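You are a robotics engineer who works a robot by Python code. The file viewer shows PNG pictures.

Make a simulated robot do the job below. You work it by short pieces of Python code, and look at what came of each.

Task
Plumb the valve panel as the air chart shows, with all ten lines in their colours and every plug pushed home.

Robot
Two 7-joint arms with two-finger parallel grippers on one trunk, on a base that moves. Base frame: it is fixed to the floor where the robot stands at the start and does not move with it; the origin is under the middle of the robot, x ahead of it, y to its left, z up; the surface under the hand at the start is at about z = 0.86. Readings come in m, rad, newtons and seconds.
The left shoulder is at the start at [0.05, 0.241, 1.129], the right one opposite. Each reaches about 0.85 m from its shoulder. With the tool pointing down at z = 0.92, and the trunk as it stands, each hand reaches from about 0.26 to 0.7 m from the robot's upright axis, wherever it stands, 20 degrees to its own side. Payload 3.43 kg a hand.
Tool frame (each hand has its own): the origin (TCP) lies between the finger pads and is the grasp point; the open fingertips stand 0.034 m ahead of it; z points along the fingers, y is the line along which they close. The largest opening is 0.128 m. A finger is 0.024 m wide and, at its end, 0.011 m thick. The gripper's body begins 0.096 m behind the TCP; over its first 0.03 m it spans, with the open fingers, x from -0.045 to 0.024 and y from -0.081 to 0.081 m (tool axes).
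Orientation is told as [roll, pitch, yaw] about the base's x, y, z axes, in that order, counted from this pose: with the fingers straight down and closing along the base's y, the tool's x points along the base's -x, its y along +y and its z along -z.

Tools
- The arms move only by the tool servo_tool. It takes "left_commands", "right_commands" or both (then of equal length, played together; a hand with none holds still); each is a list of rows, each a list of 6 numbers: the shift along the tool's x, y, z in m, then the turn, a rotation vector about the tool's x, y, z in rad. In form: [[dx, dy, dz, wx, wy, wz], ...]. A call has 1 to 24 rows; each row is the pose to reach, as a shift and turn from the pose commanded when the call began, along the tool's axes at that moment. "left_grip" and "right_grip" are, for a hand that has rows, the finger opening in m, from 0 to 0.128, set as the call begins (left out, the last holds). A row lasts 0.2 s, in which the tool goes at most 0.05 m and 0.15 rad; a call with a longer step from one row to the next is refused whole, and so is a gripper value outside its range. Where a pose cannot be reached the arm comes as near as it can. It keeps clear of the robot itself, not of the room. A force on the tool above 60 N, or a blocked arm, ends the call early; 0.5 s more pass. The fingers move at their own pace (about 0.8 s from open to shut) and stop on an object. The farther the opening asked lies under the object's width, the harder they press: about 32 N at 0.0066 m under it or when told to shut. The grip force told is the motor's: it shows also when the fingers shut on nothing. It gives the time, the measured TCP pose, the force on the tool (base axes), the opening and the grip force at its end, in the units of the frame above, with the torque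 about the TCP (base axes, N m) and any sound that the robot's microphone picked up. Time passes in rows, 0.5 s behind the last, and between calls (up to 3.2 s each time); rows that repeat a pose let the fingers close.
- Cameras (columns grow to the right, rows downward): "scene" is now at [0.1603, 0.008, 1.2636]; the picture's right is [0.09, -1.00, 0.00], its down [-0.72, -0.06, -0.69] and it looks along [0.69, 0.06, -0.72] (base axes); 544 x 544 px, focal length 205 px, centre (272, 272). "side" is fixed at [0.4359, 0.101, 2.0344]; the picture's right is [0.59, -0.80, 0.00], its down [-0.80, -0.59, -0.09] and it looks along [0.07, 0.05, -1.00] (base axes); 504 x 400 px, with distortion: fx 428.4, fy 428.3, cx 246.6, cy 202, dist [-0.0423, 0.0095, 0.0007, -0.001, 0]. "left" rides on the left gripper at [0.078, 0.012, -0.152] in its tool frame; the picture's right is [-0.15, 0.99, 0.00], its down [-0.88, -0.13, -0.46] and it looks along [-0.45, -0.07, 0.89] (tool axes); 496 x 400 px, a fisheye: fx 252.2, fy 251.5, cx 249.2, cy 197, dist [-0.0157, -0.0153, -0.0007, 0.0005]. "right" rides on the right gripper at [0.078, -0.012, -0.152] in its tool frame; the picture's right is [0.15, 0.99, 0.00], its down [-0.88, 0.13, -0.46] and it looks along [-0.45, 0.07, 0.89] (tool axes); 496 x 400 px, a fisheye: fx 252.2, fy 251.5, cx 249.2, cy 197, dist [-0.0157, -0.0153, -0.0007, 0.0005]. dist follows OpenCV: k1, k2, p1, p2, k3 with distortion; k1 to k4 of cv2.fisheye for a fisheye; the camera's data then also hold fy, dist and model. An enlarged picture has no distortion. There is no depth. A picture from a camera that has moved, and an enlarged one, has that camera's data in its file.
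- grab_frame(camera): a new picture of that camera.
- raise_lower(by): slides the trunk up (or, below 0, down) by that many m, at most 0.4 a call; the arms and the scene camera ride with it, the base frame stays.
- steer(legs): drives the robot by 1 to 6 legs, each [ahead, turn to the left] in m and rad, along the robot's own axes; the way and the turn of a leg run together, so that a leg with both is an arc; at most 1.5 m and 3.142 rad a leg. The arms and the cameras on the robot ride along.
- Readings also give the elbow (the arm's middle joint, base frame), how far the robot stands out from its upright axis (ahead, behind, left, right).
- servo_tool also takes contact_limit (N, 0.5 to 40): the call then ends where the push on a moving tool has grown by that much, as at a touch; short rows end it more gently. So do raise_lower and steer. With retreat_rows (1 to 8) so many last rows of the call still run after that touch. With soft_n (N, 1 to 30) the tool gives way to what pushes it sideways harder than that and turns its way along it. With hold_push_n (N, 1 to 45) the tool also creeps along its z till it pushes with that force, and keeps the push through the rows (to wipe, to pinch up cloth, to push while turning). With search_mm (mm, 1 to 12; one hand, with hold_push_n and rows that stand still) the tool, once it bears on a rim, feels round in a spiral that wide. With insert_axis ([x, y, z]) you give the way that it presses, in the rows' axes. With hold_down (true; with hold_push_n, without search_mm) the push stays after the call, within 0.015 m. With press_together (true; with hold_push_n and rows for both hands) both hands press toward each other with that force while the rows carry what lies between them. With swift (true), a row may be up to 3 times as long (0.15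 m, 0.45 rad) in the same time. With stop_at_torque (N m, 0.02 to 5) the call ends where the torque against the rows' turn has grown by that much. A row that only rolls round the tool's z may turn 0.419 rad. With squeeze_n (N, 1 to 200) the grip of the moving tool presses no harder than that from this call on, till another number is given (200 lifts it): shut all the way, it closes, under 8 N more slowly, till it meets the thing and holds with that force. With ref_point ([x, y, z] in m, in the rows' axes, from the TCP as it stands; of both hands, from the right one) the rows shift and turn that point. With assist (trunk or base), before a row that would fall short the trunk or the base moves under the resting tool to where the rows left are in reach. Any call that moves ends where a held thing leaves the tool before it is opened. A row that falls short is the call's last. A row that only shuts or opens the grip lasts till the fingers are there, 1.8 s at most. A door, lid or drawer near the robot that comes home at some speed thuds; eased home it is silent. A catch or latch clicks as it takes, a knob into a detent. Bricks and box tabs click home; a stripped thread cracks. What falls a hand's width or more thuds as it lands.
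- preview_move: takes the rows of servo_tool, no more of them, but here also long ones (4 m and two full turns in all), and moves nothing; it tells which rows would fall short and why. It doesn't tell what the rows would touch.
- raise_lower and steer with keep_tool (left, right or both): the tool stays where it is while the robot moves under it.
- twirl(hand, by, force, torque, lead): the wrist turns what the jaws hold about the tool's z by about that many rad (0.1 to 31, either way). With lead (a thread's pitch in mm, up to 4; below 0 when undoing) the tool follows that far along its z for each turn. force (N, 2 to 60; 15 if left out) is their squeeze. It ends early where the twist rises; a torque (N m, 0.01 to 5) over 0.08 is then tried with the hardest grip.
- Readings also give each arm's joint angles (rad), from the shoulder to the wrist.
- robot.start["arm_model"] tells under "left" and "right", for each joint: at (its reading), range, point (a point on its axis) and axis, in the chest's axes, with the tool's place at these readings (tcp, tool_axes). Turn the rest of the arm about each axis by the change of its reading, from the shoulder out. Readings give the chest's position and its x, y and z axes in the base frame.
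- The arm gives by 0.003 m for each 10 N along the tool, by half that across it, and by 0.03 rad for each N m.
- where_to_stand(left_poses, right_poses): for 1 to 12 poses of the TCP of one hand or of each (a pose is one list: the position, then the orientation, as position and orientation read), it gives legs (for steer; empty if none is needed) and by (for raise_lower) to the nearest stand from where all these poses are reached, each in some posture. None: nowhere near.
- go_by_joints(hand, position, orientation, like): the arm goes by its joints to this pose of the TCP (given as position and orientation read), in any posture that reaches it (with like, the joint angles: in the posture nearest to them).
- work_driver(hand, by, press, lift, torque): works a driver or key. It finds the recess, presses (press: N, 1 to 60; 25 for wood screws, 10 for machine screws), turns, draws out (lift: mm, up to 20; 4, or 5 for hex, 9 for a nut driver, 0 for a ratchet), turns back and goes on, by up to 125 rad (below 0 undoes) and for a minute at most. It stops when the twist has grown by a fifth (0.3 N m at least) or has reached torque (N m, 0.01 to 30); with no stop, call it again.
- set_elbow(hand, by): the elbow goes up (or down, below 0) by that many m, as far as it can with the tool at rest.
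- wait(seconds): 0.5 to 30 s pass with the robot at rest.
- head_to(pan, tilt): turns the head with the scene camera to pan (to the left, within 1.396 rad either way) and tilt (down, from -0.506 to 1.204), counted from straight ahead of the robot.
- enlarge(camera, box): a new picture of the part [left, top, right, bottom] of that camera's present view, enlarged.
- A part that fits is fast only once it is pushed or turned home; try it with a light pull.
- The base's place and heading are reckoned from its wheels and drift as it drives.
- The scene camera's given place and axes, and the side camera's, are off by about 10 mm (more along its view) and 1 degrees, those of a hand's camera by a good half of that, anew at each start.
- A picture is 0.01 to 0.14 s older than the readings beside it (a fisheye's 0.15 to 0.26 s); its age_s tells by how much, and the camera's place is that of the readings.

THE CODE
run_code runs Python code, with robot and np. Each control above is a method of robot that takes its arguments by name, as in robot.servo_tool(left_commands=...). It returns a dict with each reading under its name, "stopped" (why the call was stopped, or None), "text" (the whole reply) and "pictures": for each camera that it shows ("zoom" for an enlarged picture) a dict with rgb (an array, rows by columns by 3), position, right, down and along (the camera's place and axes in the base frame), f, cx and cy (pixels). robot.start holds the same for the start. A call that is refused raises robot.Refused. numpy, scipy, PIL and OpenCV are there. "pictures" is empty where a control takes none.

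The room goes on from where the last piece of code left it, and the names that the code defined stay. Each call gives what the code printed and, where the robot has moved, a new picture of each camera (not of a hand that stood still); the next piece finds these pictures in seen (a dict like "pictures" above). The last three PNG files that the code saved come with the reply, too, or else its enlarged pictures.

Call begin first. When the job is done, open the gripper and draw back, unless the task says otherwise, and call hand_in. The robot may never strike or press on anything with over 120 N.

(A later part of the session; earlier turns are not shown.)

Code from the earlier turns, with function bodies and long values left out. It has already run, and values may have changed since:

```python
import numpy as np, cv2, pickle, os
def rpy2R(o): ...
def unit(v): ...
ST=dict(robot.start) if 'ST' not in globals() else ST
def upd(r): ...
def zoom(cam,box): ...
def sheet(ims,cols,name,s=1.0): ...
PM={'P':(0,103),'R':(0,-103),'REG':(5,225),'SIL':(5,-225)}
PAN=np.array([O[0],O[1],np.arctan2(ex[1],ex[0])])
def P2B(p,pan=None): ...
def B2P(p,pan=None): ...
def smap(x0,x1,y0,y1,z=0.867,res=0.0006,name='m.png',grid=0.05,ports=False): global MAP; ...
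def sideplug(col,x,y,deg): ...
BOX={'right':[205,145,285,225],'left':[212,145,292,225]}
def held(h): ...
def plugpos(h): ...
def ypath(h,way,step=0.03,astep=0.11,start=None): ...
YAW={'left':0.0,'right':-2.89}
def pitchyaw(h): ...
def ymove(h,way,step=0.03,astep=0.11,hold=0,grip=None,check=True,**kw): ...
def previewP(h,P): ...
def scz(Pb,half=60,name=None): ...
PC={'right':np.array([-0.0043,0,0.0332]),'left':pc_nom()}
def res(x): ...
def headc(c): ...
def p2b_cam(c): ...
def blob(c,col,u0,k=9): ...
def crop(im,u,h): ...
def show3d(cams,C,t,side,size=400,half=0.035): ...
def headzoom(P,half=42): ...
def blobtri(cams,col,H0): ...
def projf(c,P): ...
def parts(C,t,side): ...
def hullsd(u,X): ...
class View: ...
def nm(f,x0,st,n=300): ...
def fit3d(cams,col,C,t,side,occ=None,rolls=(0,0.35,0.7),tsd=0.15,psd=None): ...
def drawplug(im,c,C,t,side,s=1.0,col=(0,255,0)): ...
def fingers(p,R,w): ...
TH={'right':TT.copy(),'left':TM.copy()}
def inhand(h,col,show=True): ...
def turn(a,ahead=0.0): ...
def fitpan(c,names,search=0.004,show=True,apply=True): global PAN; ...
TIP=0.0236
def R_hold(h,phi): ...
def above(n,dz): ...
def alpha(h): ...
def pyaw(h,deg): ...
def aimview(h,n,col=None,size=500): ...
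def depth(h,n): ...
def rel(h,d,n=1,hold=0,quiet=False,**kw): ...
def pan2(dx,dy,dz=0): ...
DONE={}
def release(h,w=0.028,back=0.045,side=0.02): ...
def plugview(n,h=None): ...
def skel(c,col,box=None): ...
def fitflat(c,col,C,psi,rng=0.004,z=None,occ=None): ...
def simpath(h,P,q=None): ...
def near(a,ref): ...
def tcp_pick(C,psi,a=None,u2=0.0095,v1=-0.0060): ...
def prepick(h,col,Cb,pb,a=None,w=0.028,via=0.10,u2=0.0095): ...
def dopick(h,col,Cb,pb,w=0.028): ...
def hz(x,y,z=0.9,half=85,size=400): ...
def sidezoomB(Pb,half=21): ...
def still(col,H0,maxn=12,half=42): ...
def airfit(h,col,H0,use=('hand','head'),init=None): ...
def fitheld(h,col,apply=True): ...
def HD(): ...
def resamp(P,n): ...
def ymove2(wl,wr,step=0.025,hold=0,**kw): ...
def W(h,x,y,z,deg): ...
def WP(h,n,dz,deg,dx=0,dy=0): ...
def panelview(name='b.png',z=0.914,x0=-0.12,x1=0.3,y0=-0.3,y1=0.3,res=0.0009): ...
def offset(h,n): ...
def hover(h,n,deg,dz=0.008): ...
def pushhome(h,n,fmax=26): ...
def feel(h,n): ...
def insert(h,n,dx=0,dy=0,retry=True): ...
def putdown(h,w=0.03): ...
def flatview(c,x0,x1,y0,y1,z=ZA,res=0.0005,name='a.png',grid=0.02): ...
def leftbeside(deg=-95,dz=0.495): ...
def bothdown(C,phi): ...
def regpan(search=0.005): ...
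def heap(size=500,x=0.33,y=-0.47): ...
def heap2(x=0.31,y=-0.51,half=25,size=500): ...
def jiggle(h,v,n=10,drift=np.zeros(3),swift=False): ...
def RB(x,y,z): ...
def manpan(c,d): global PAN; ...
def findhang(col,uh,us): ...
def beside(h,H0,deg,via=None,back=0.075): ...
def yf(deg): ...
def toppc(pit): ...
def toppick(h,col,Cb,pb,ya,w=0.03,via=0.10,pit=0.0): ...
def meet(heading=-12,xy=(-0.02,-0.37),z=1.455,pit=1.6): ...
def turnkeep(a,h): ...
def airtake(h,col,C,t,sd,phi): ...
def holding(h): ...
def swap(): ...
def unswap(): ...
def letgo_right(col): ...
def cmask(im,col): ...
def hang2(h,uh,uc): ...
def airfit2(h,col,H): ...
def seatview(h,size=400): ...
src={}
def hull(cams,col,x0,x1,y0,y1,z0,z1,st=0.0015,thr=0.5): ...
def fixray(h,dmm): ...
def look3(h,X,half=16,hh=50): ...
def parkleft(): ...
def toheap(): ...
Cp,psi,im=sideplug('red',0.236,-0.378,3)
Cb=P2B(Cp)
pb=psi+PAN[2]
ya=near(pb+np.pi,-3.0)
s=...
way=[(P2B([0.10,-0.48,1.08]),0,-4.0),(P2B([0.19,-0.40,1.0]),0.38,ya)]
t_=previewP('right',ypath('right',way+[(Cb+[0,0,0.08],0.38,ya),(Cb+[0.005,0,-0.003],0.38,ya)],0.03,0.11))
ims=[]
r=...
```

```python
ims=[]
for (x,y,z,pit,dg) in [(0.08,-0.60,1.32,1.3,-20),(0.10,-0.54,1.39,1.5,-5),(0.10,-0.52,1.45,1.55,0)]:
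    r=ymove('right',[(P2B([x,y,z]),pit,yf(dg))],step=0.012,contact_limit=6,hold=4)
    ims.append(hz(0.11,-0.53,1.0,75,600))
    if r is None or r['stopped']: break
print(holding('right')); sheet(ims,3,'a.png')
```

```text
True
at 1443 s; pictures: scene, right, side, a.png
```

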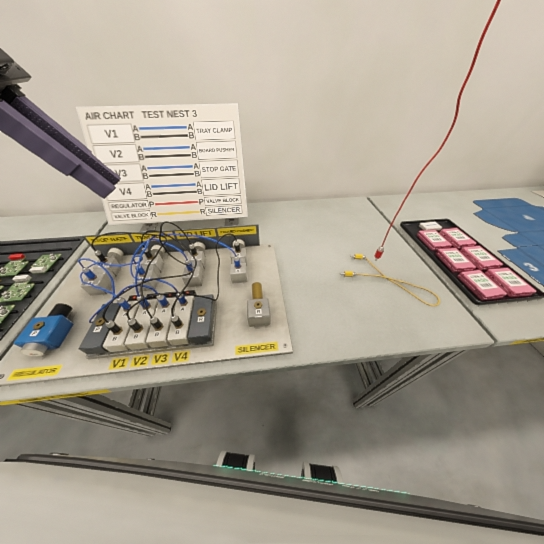

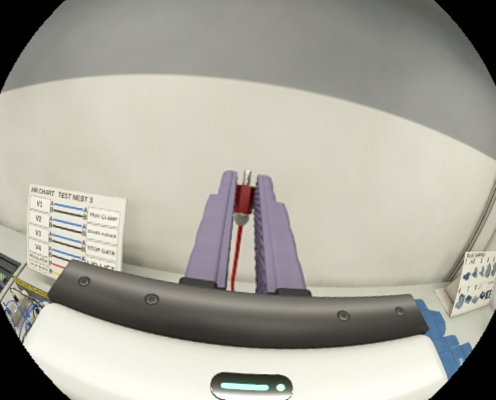

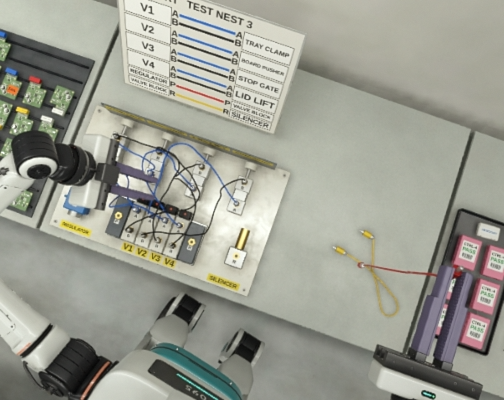

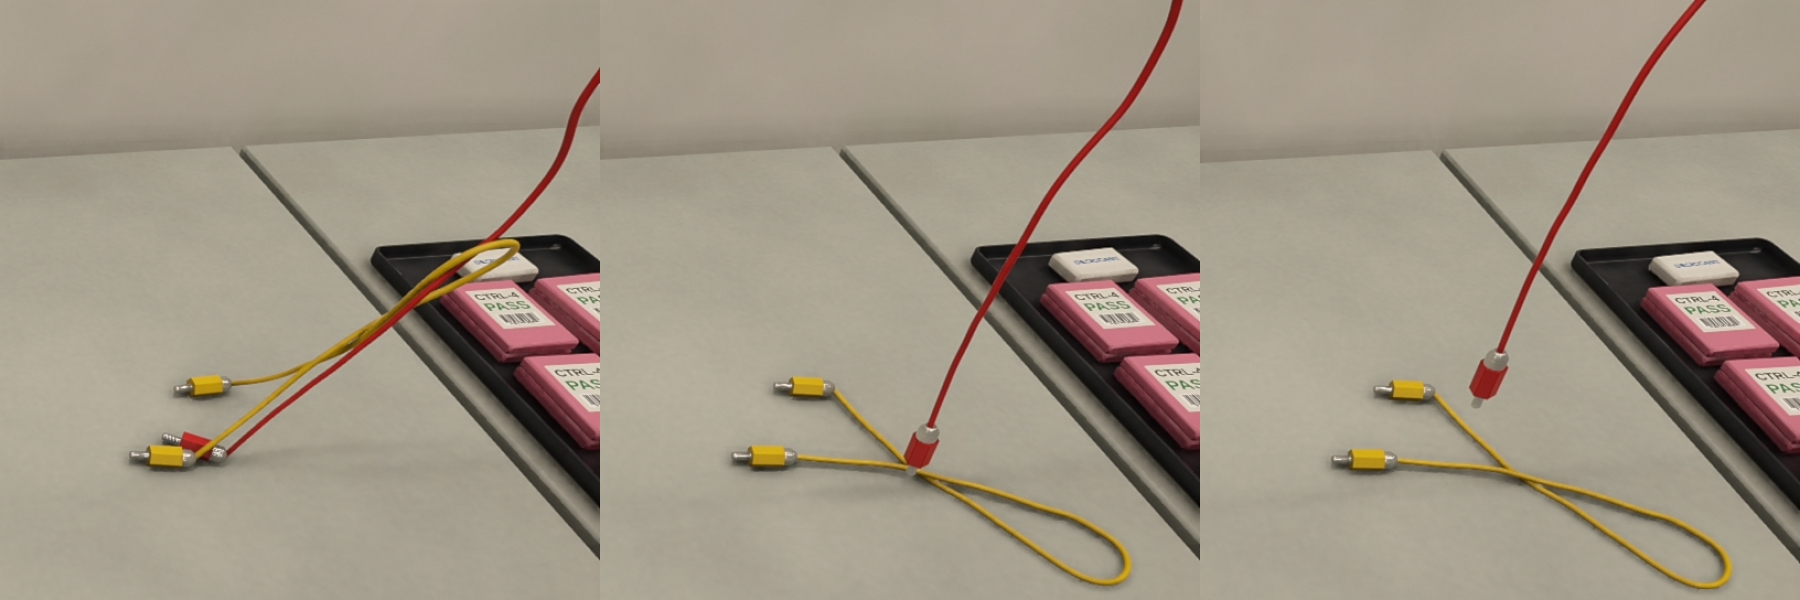

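```python
def regpan(search=0.005):
    c=headzoom(P2B([0.0,0,0.914]),135); return fitpan(c,[n for n in PM if n not in DONE],search)
ymove('right',[(P2B([0.06,-0.43,1.455]),1.6,yf(5))],step=0.008)
H0=meet()
phi=beside('left',H0,-75,[P2B([0,-0.05,1.14]),H0+pan2(0,100,110)],back=0.085); print(phi)
still('red',H0)
C,t,sd,ims=airfit('left','red',H0); sheet(ims,2,'a.png')
```

```text
panel shift [ 0.   0.3 -0. ] resid mm [0.1 0.1 0.1 0.1]
-1.2429969389957471
still after 3 [0. 0.]
hang [ 0.405  -0.0448  0.9627] [-0.0313 -0.3685  0.9627] tilt [ 0.6 -0.5] score 0.79 blob err [array([-3.9, -3.3]), array([ 1.1, -3.8])]
at 1464 s; pictures: scene, right, left, side, a.png
```

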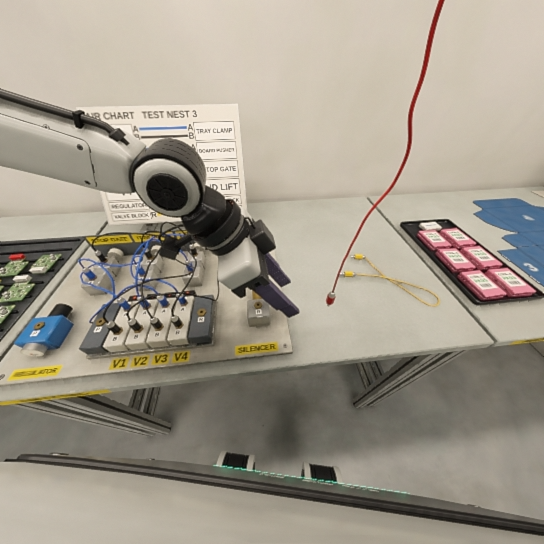

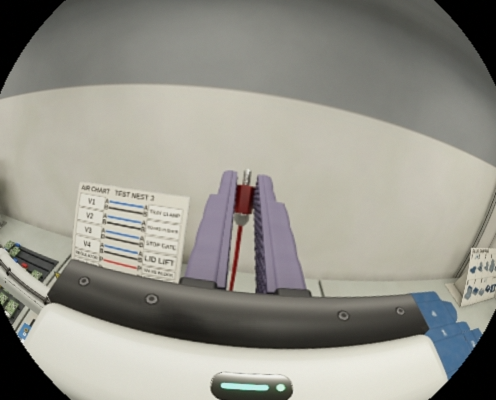

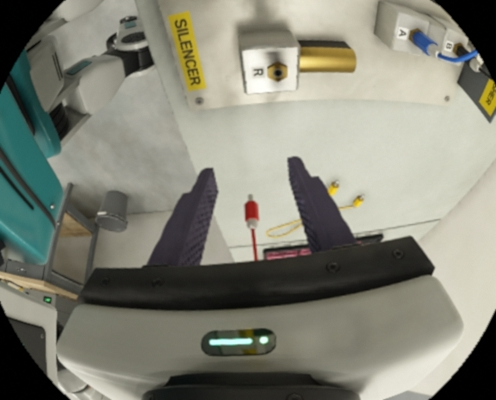

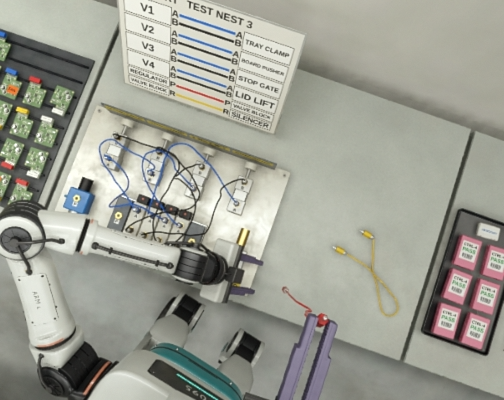

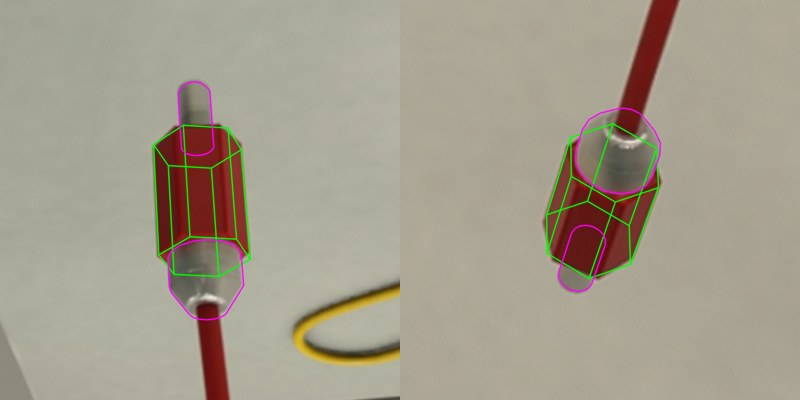

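```python
ims=airtake('left','red',C,t,sd,phi); print(holding('left'),ST['left_gripper_width'],PC['left'],TH['left']); sheet(ims+[seatview('left')],3,'b.png')
if holding('left'):
    r=swap(); print(r and r['stopped'])
    if r and not r['stopped'] and holding('left'):
        C,t,sd,ims,phi=letgo_right('red'); sheet(ims,2,'a.png')
```

```text
between fingers: off [-1.2  0.6  0.4] moved [ 0.7  0.2 -0.1] score 0.71
width 0.0141
held: along 0.1 mm, across 0.3 mm, score 0.65
True 0.0141 [0.0021 0.     0.0299] [0.5071 0.     0.8619]
None
still after 3 [0. 0.]
hang [0.4281 0.0248 0.98  ] [ 0.0101 -0.308   0.98  ] tilt [-3.2 -0.4] score 0.84 blob err [array([ 4.1, -3.5]), array([-0.8, -4.2])]
at 1490 s; pictures: scene, right, left, side, b.png, a.png
```

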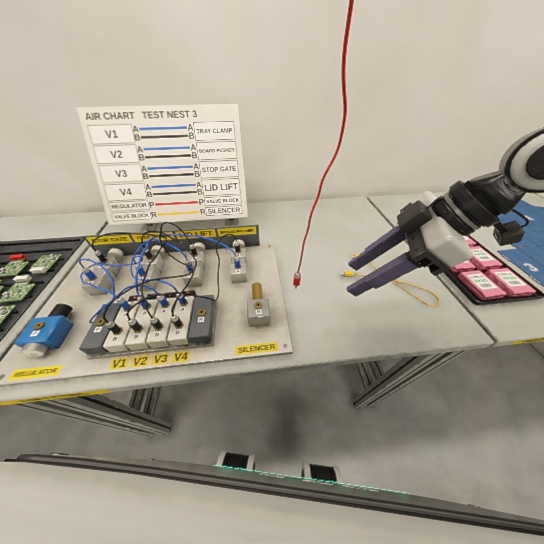

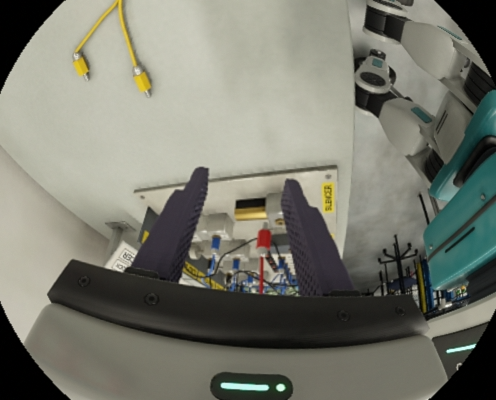

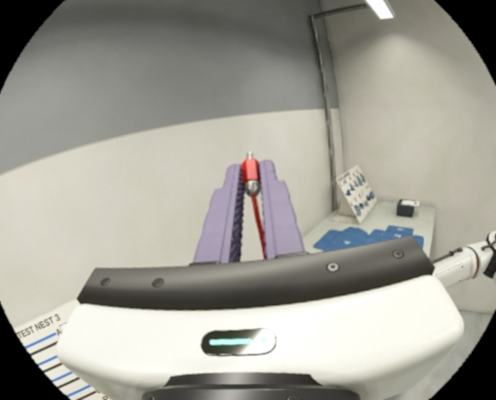

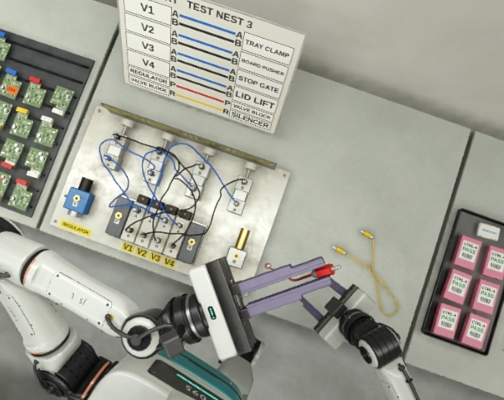

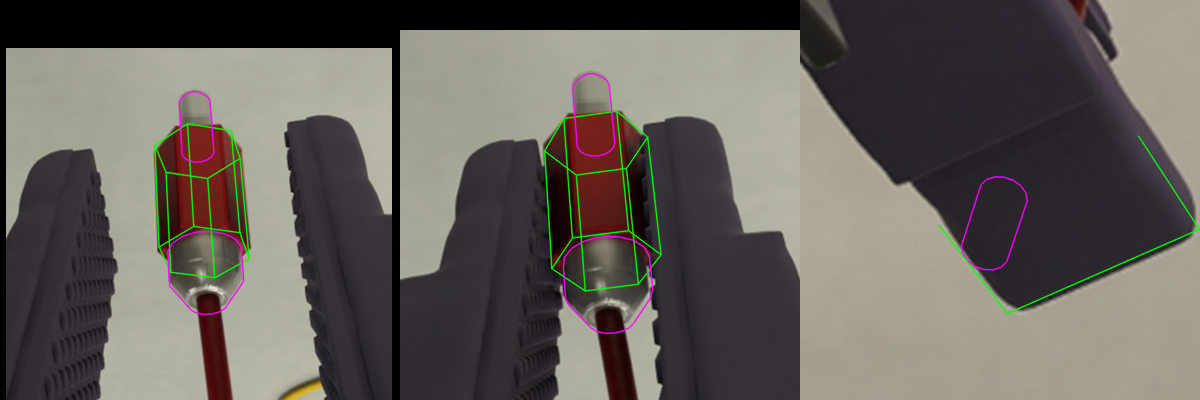

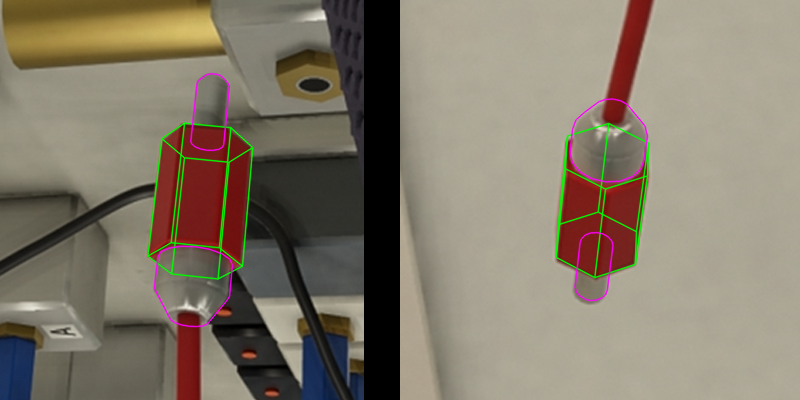

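```python
ims=airtake('right','red',C,t,sd,phi); print(holding('right'),ST['right_gripper_width'],PC['right'],TH['right']); sheet(ims+[seatview('right')],3,'a.png')
if holding('right'):
    r=unswap(); print(r and r['stopped'],holding('left'),holding('right'))
    turn(np.radians(32)+PAN[2]-HD()); upd(robot.head_to(pan=0.0,tilt=0.81)); regpan(0.01)
    print(B2P(plugpos('left')),B2P(plugpos('right')),np.degrees(YAW['left']-PAN[2]),np.degrees(YAW['right']-PAN[2])%360)
    for d in (-20,-40,-55):
        print(d,previewP('left',ypath('left',[W('left',0.0,0.23,1.04,d),WP('left','REG',-0.014,d)],0.03,0.11)))
    for d in (5,12,20):
        print(d,previewP('right',ypath('right',[W('right',0.0,-0.02,1.1,50),W('right',-0.02,0.1,1.04,d),WP('right','P',-0.014,d)],0.03,0.11)))
    sheet([hz(0.0,0.16,0.93,40,600),seatview('left',600),seatview('right',600)],3,'b.png')
```

```text
between fingers: off [-0.7 -0.5  0.2] moved [0.1 0.4 0.2] score 0.70
width 0.0138
held: along -0.6 mm, across 0.8 mm, score 0.67
True 0.0138 [0.0014 0.     0.0296] [0.4919 0.     0.8707]
None True True
base [0.0003, 0.0024, 0.83] in panel [-0.4074 -0.2119  0.    ] 31.6 None
panel shift [ 2.4 -1.9 -7.2] resid mm [0.2 0.1 0.1 0.2]
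[-0.0525  0.1614  1.131 ] [ 0.1055 -0.0903  1.1184] -47.80122238320027 117.39312727231982
-20 None
-40 None
-55 None
5 None
12 None
20 None
at 1508 s; pictures: scene, right, left, side, a.png, b.png
```

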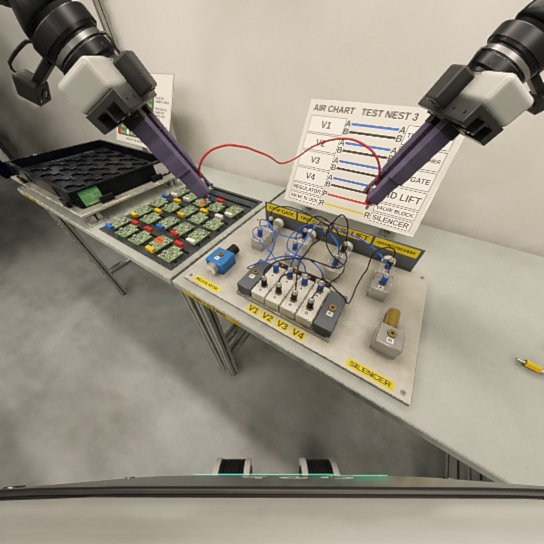

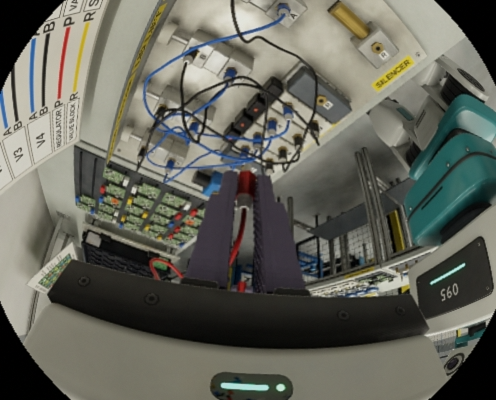

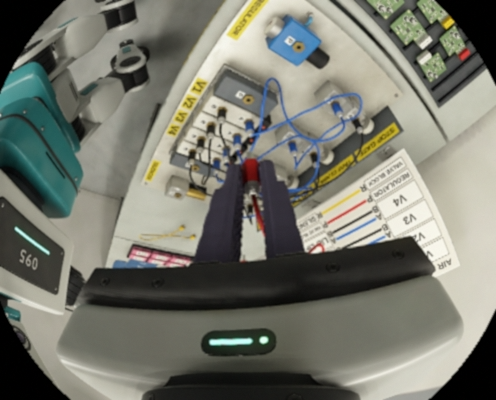

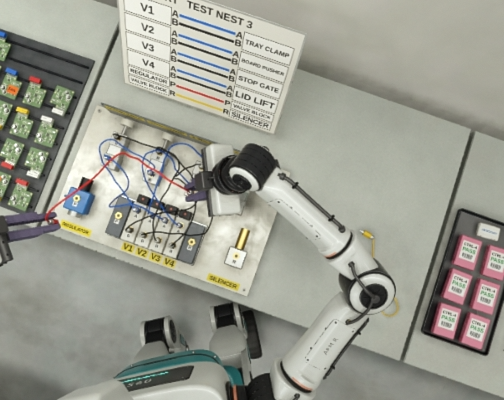

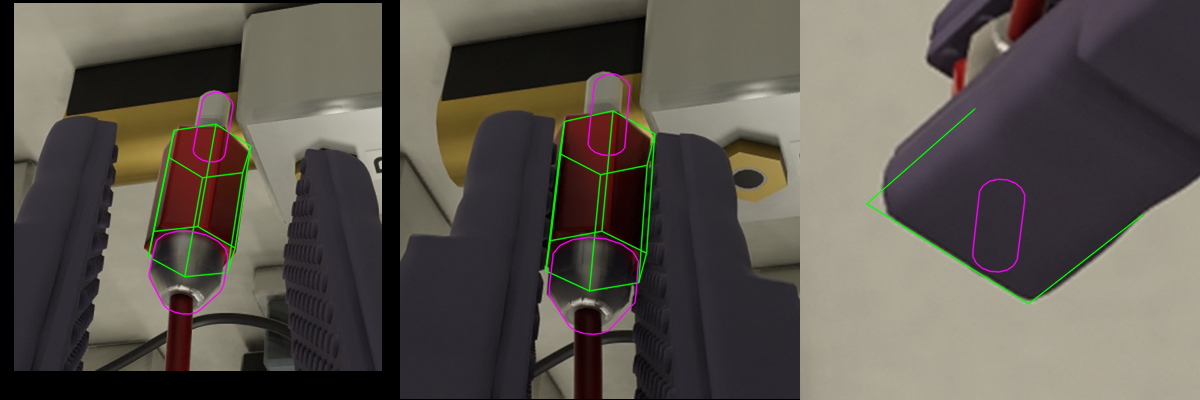

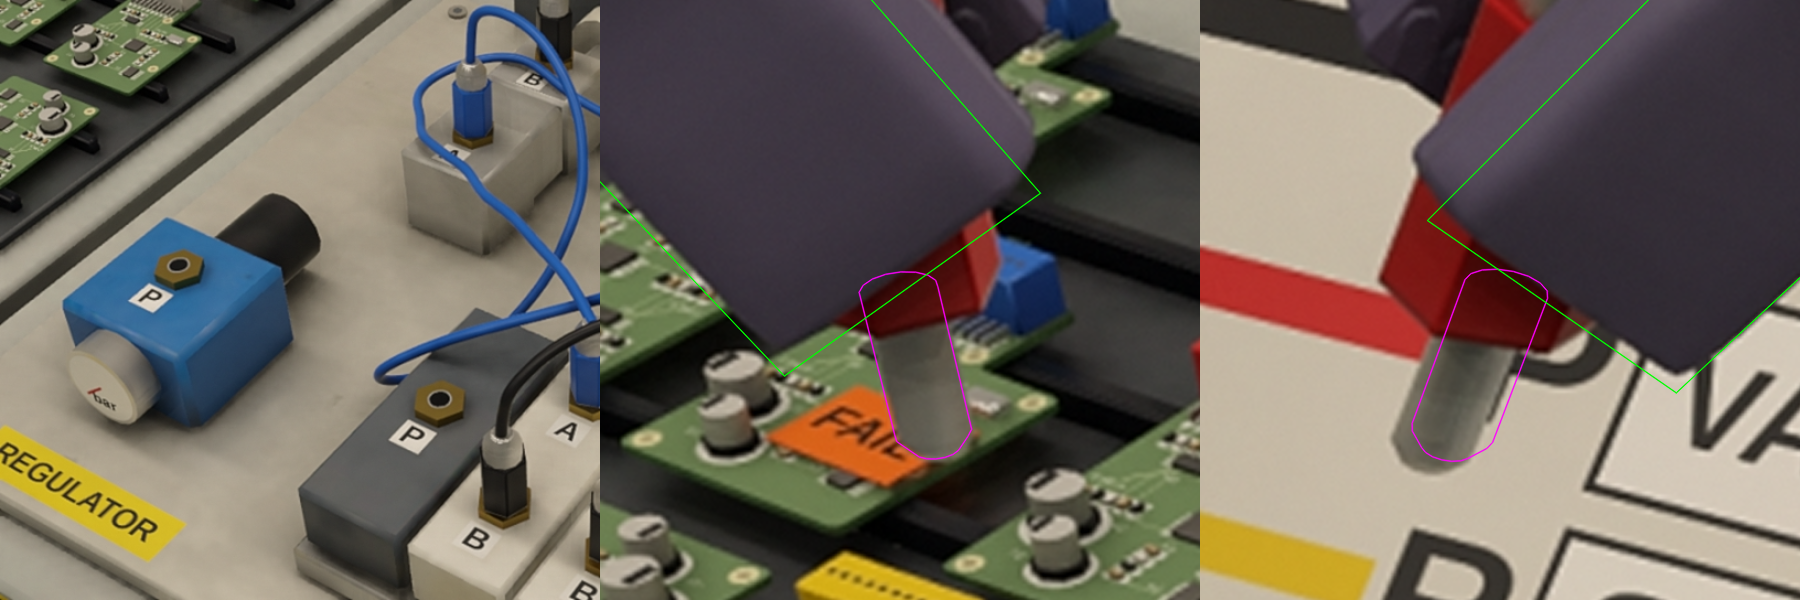

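```python
ray=unit(np.array([0.078,-0.012,-0.152])-(PC['right']+TIP*TH['right'])); PC['right']=PC['right']-0.0016*ray; PC['right'][1]=0
r=ymove2([WP('left','REG',0.10,-45,-5,5)],[W('right',0.02,-0.05,1.12,55)])
ims=hover('left','REG',-45,dz=0.005) or []
sheet(ims+[seatview('left',400)],3,'a.png')
```

```text
offset [ 2.5 -1.4  3.7] port seen off [-1.3 -0.9]
offset [-0.2  0.3  5.1] port seen off [ 0.2 -1.7]
left REG tip-port mm (panel axes) [-0.6 -0.9  5.1] tilt deg [ 0.1 -0.2]
at 1513 s; pictures: scene, right, left, side, a.png
```

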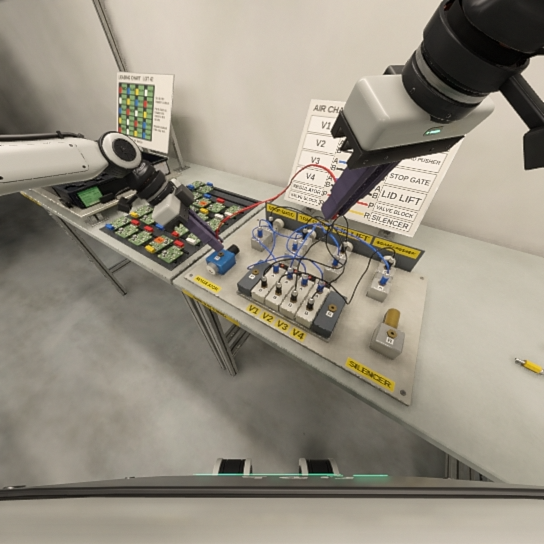

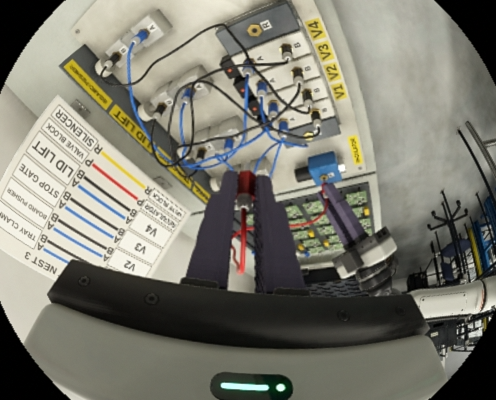

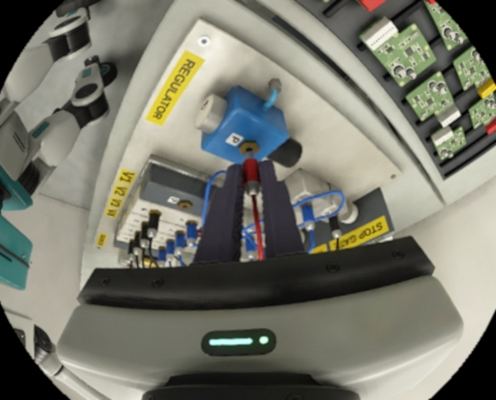

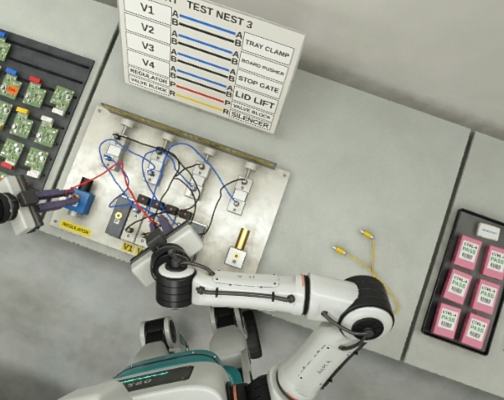

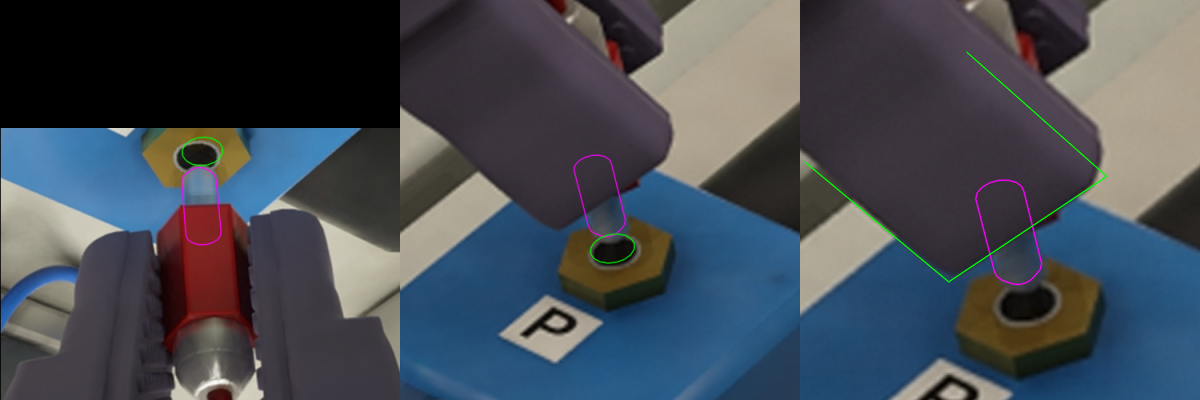

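```python
ok=insert('left','REG'); print(ok)
ims=plugview('REG','left')
if ok:
    release('left',0.028); rel('left',pan2(-50,100,120),8)
    r=ymove('right',[W('right',-0.03,0.06,1.09,20),W('right',-0.025,0.10,1.03,8),WP('right','P',0.02,8,-18,-2)],step=0.015,contact_limit=6)
    ims+=hover('right','P',8,dz=0.005) or []
sheet(ims+[seatview('right',400)],3,'a.png')
```

```text
first stop: depth 5.4 stopped None [0.1, 0.6, -1.9]
push: depth 8.5 free None [-3.8 -0.1 12.4]
push: depth 12.7 free snap [-4.2 -1.1 14.5]
eased [-0.6 -0.4 -0.1] depth 12.7; pull [-0.3 -0.1 -7.8] depth 12.6
True
offset [0.9 0.5 5.1] port seen off [-1.1 -1.1]
offset [0.9 0.5 5. ] port seen off [-1.2 -1.1]
offset [-0.6 -0.1  5.5] port seen off [-1. -1.]
right P tip-port mm (panel axes) [-0.9 -1.1  5.5] tilt deg [-0.  0.]
at 1545 s; pictures: scene, right, left, side, a.png
```

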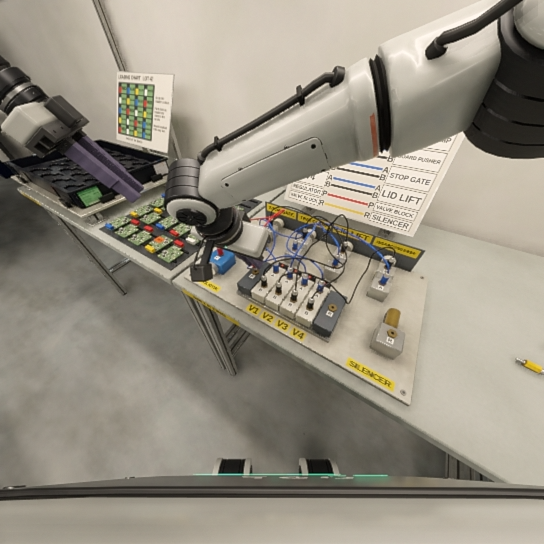

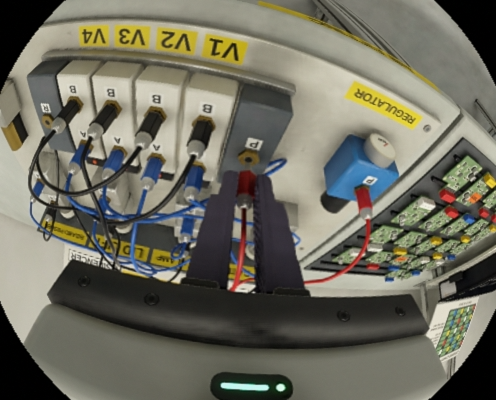

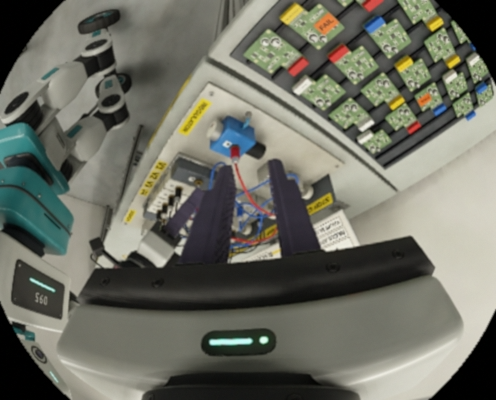

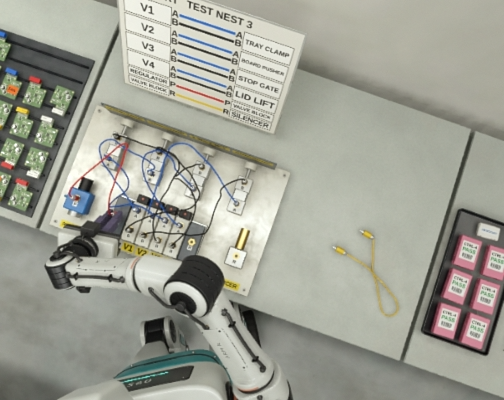

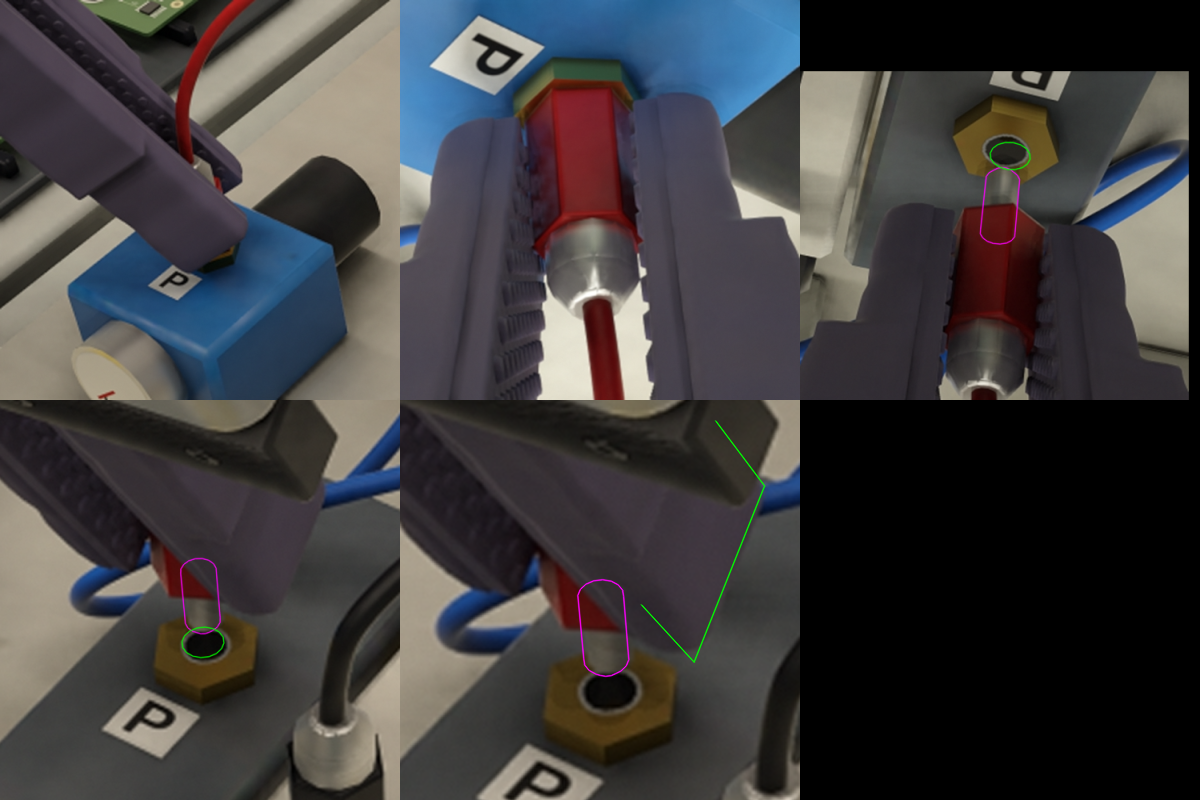

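```python
ok=insert('right','P'); print(ok)
ims=plugview('P','right')
if ok:
    release('right',0.026); rel('right',pan2(0,0,90),5)
    r=ymove('right',[W('right',-0.04,-0.04,1.12,45),(RB(0.42,-0.22,1.15),-0.4,near(HD()+1.2,YAW['right']))])
    ims.append(hz(0.05,0.16,0.95,50,400))
sheet(ims,3,'a.png')
```

```text
first stop: depth 5.9 stopped None [-0.5, 0.1, -3.8]
push: depth 9.5 free None [-1.8 -0.1 10.2]
push: depth 13.5 free snap [-2.4  0.2 17.4]
eased [-0.6 -0.9  0.4] depth 13.4; pull [-2.   0.4 -8. ] depth 12.8
True
at 1564 s; pictures: scene, right, side, a.png
```

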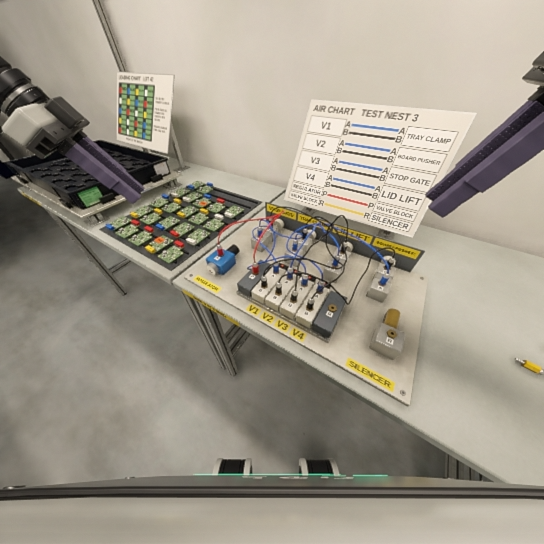

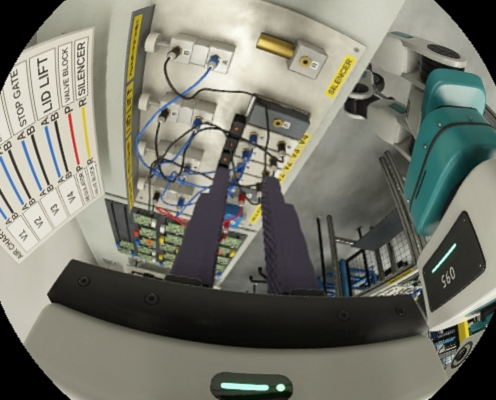

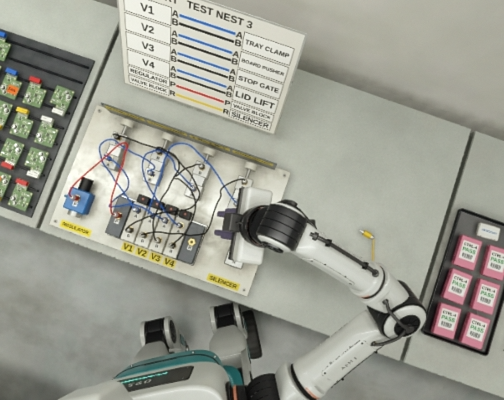

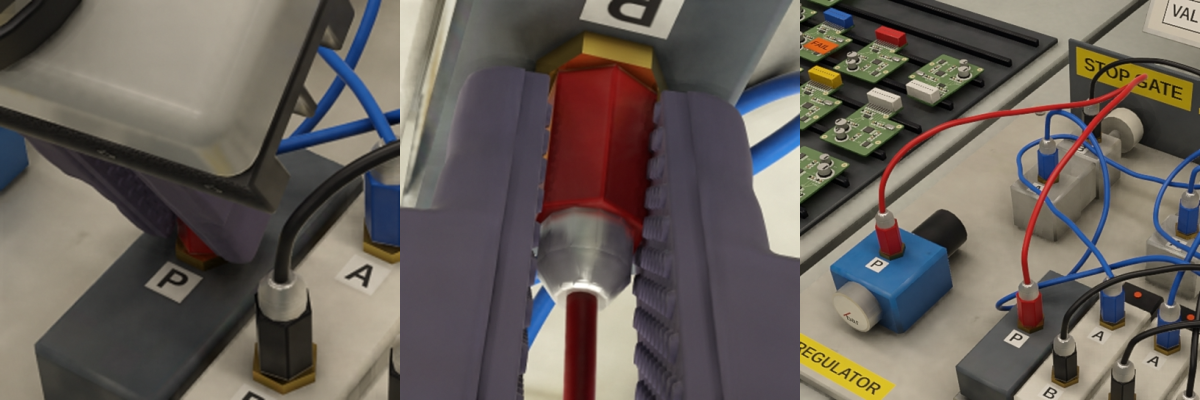

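```python
toheap(); smap(-0.06,0.30,-0.72,-0.32,name='m.png',res=0.0005)
PC['right']=toppc(0)
for dg in (-270,-285,-295,75):
    P=ypath('right',[(P2B([0.10,-0.5,0.98]),0,yf(dg)),(P2B([0.125,-0.49,0.867]),0,yf(dg))],0.03,0.11)
    print(dg,round(yf(dg),2),(previewP('right',P) or 'ok')[:200])
```

```text
base [-0.0029, 0.0012, 0.066] in panel [-0.411  -0.2126  0.    ] -11.8 None
panel shift [-2.1  1.6  5.9] resid mm [0. 0.]
-270 -7.58 ok
-285 -7.84 ok
-295 -8.01 ok
75 -1.56 right hand would fall short: row 17, 18, 19, 20 (row 17: joint 7 at its end (1 is at the shoulder); short by 0.012 m and 0.175 rad; another posture of the arm reaches the last pose; with assist the ro
at 1570 s; pictures: scene, right, left, side, m.png
```

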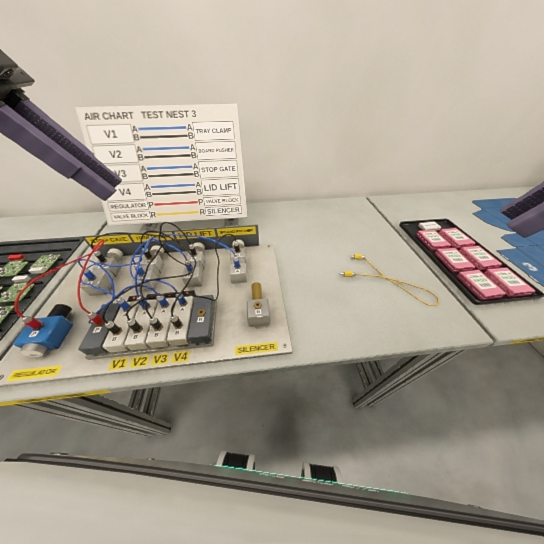

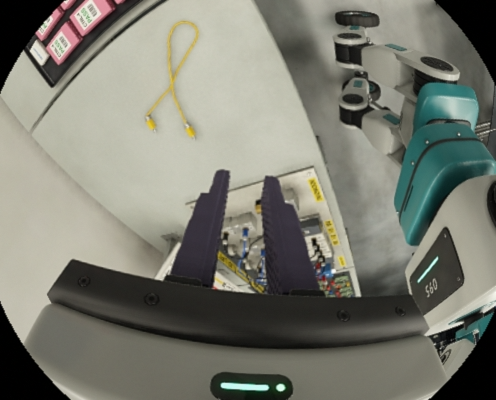

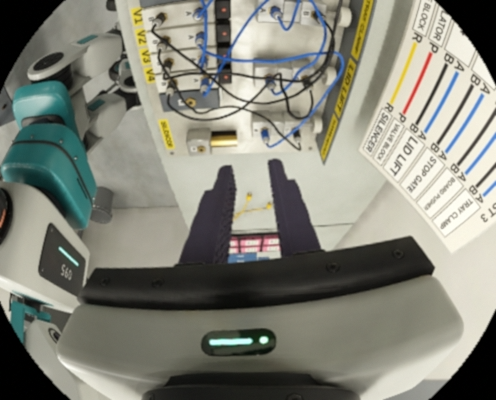

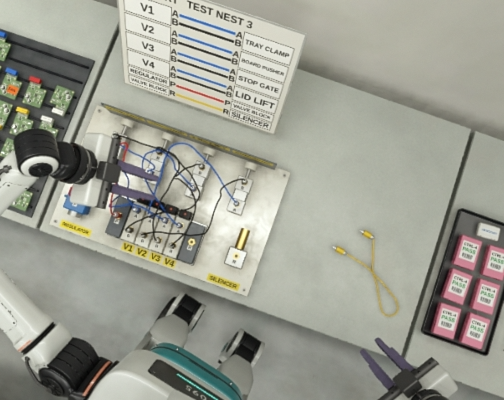

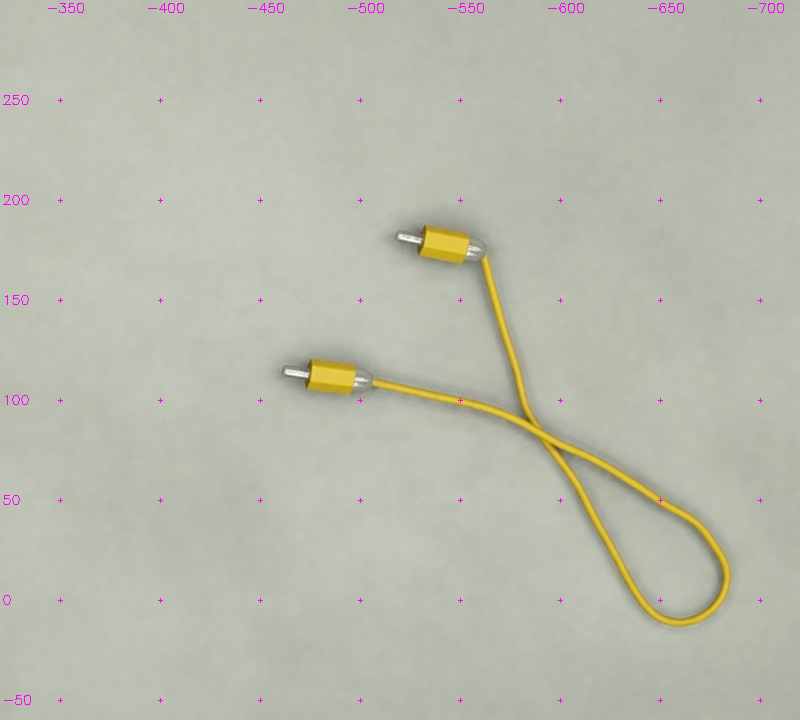

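```python
Cp,psi,im=sideplug('yellow',0.112,-0.485,83)
Cb=P2B(Cp); pb=psi+PAN[2]; ya=near(pb+np.pi,-7.5); print(ya)
r=ymove('right',[(P2B([0.10,-0.5,0.99]),0,ya)],grip=0.028)
ims=toppick('right','yellow',Cb,pb,ya,w=0.028) if r else []
if holding('right'): rel('right',[0,0,0.02],4,1)
sheet((ims or [])+[cv2.resize(zoom('right',BOX['right'])['rgb'],(400,400)),hz(0.112,-0.485,0.87,25,400)],3,'a.png')
```

```text
plug [ 0.1119 -0.485   0.8668] 82.6 score 1.11
-7.706309498670099
hand fit [0.6 1.  0. ] -0.2 score 1.07
touch True 0.4 mm
width 0.0144
at 1584 s; pictures: scene, right, side, a.png
```

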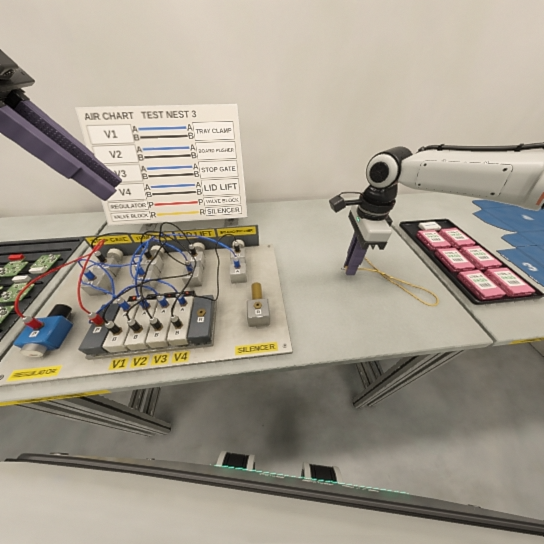

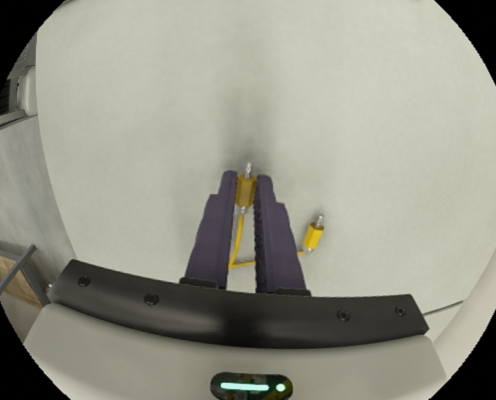

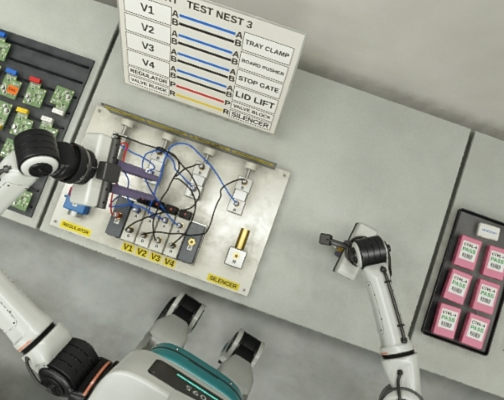

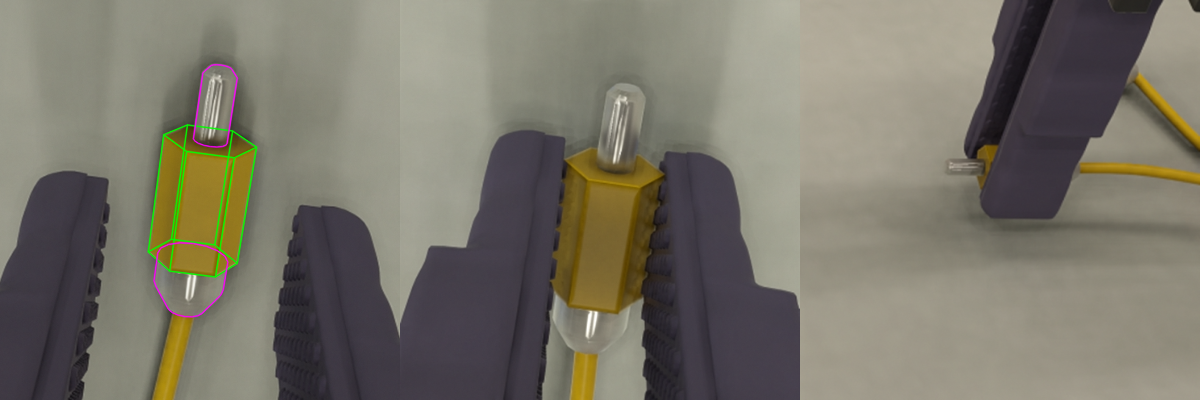

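```python
ims=[]
for (x,y,z,pit,dg) in [(0.07,-0.56,1.0,0.0,-235),(0.05,-0.59,1.07,0.0,-170),(0.06,-0.58,1.16,0.45,-115),(0.08,-0.56,1.29,1.0,-50),(0.10,-0.53,1.45,1.55,0)]:
    r=ymove('right',[(P2B([x,y,z]),pit,yf(dg))],step=0.012,contact_limit=6,hold=1)
    ims.append(hz(0.09,-0.57,0.98,80,360))
    if r is None or r['stopped']: break
print(holding('right')); sheet(ims,5,'a.png')
```

```text
True
at 1610 s; pictures: scene, right, side, a.png
```

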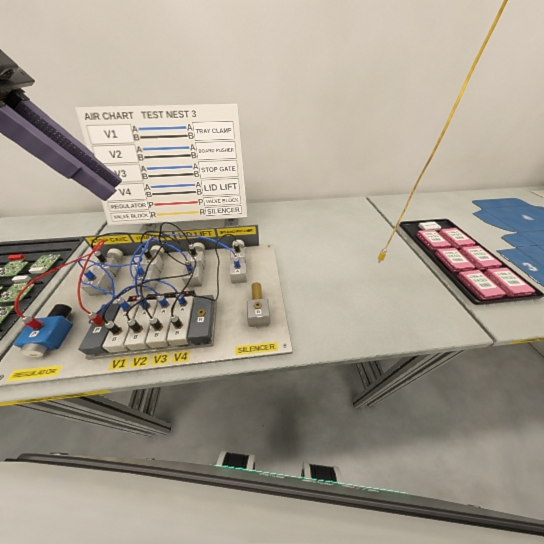

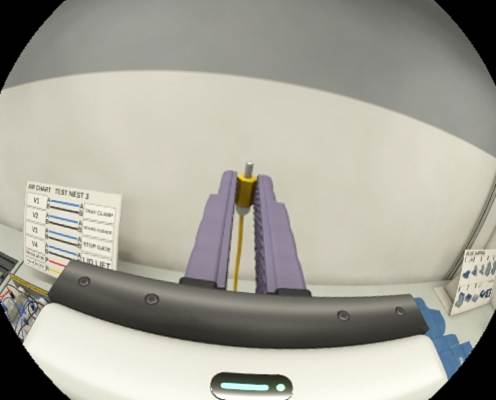

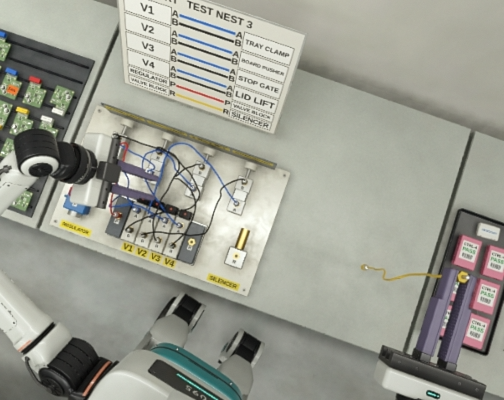

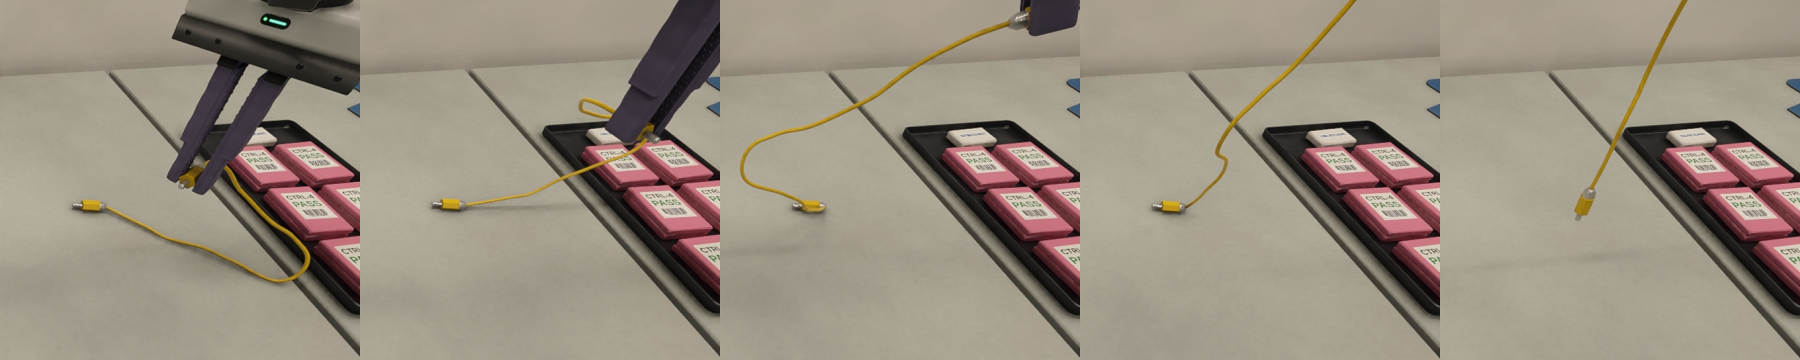

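```python
ymove('right',[(P2B([0.06,-0.43,1.455]),1.6,yf(5))],step=0.008)
H0=meet()
phi=beside('left',H0,-75,[P2B([0,-0.05,1.14]),H0+pan2(0,100,110)],back=0.085); print(phi)
still('yellow',H0)
C,t,sd,ims=airfit('left','yellow',H0); sheet(ims,2,'a.png')
```

```text
panel shift [-0.  -0.   0.5] resid mm [0. 0.]
-1.2429969389957471
still after 3 [0. 0.]
hang [ 0.425  -0.0486  0.9592] [-0.013  -0.3773  0.9592] tilt [0.4 0.6] score 0.77 blob err [array([-4.8, -4.1]), array([ 1.2, -4.7])]
at 1631 s; pictures: scene, right, left, side, a.png
```

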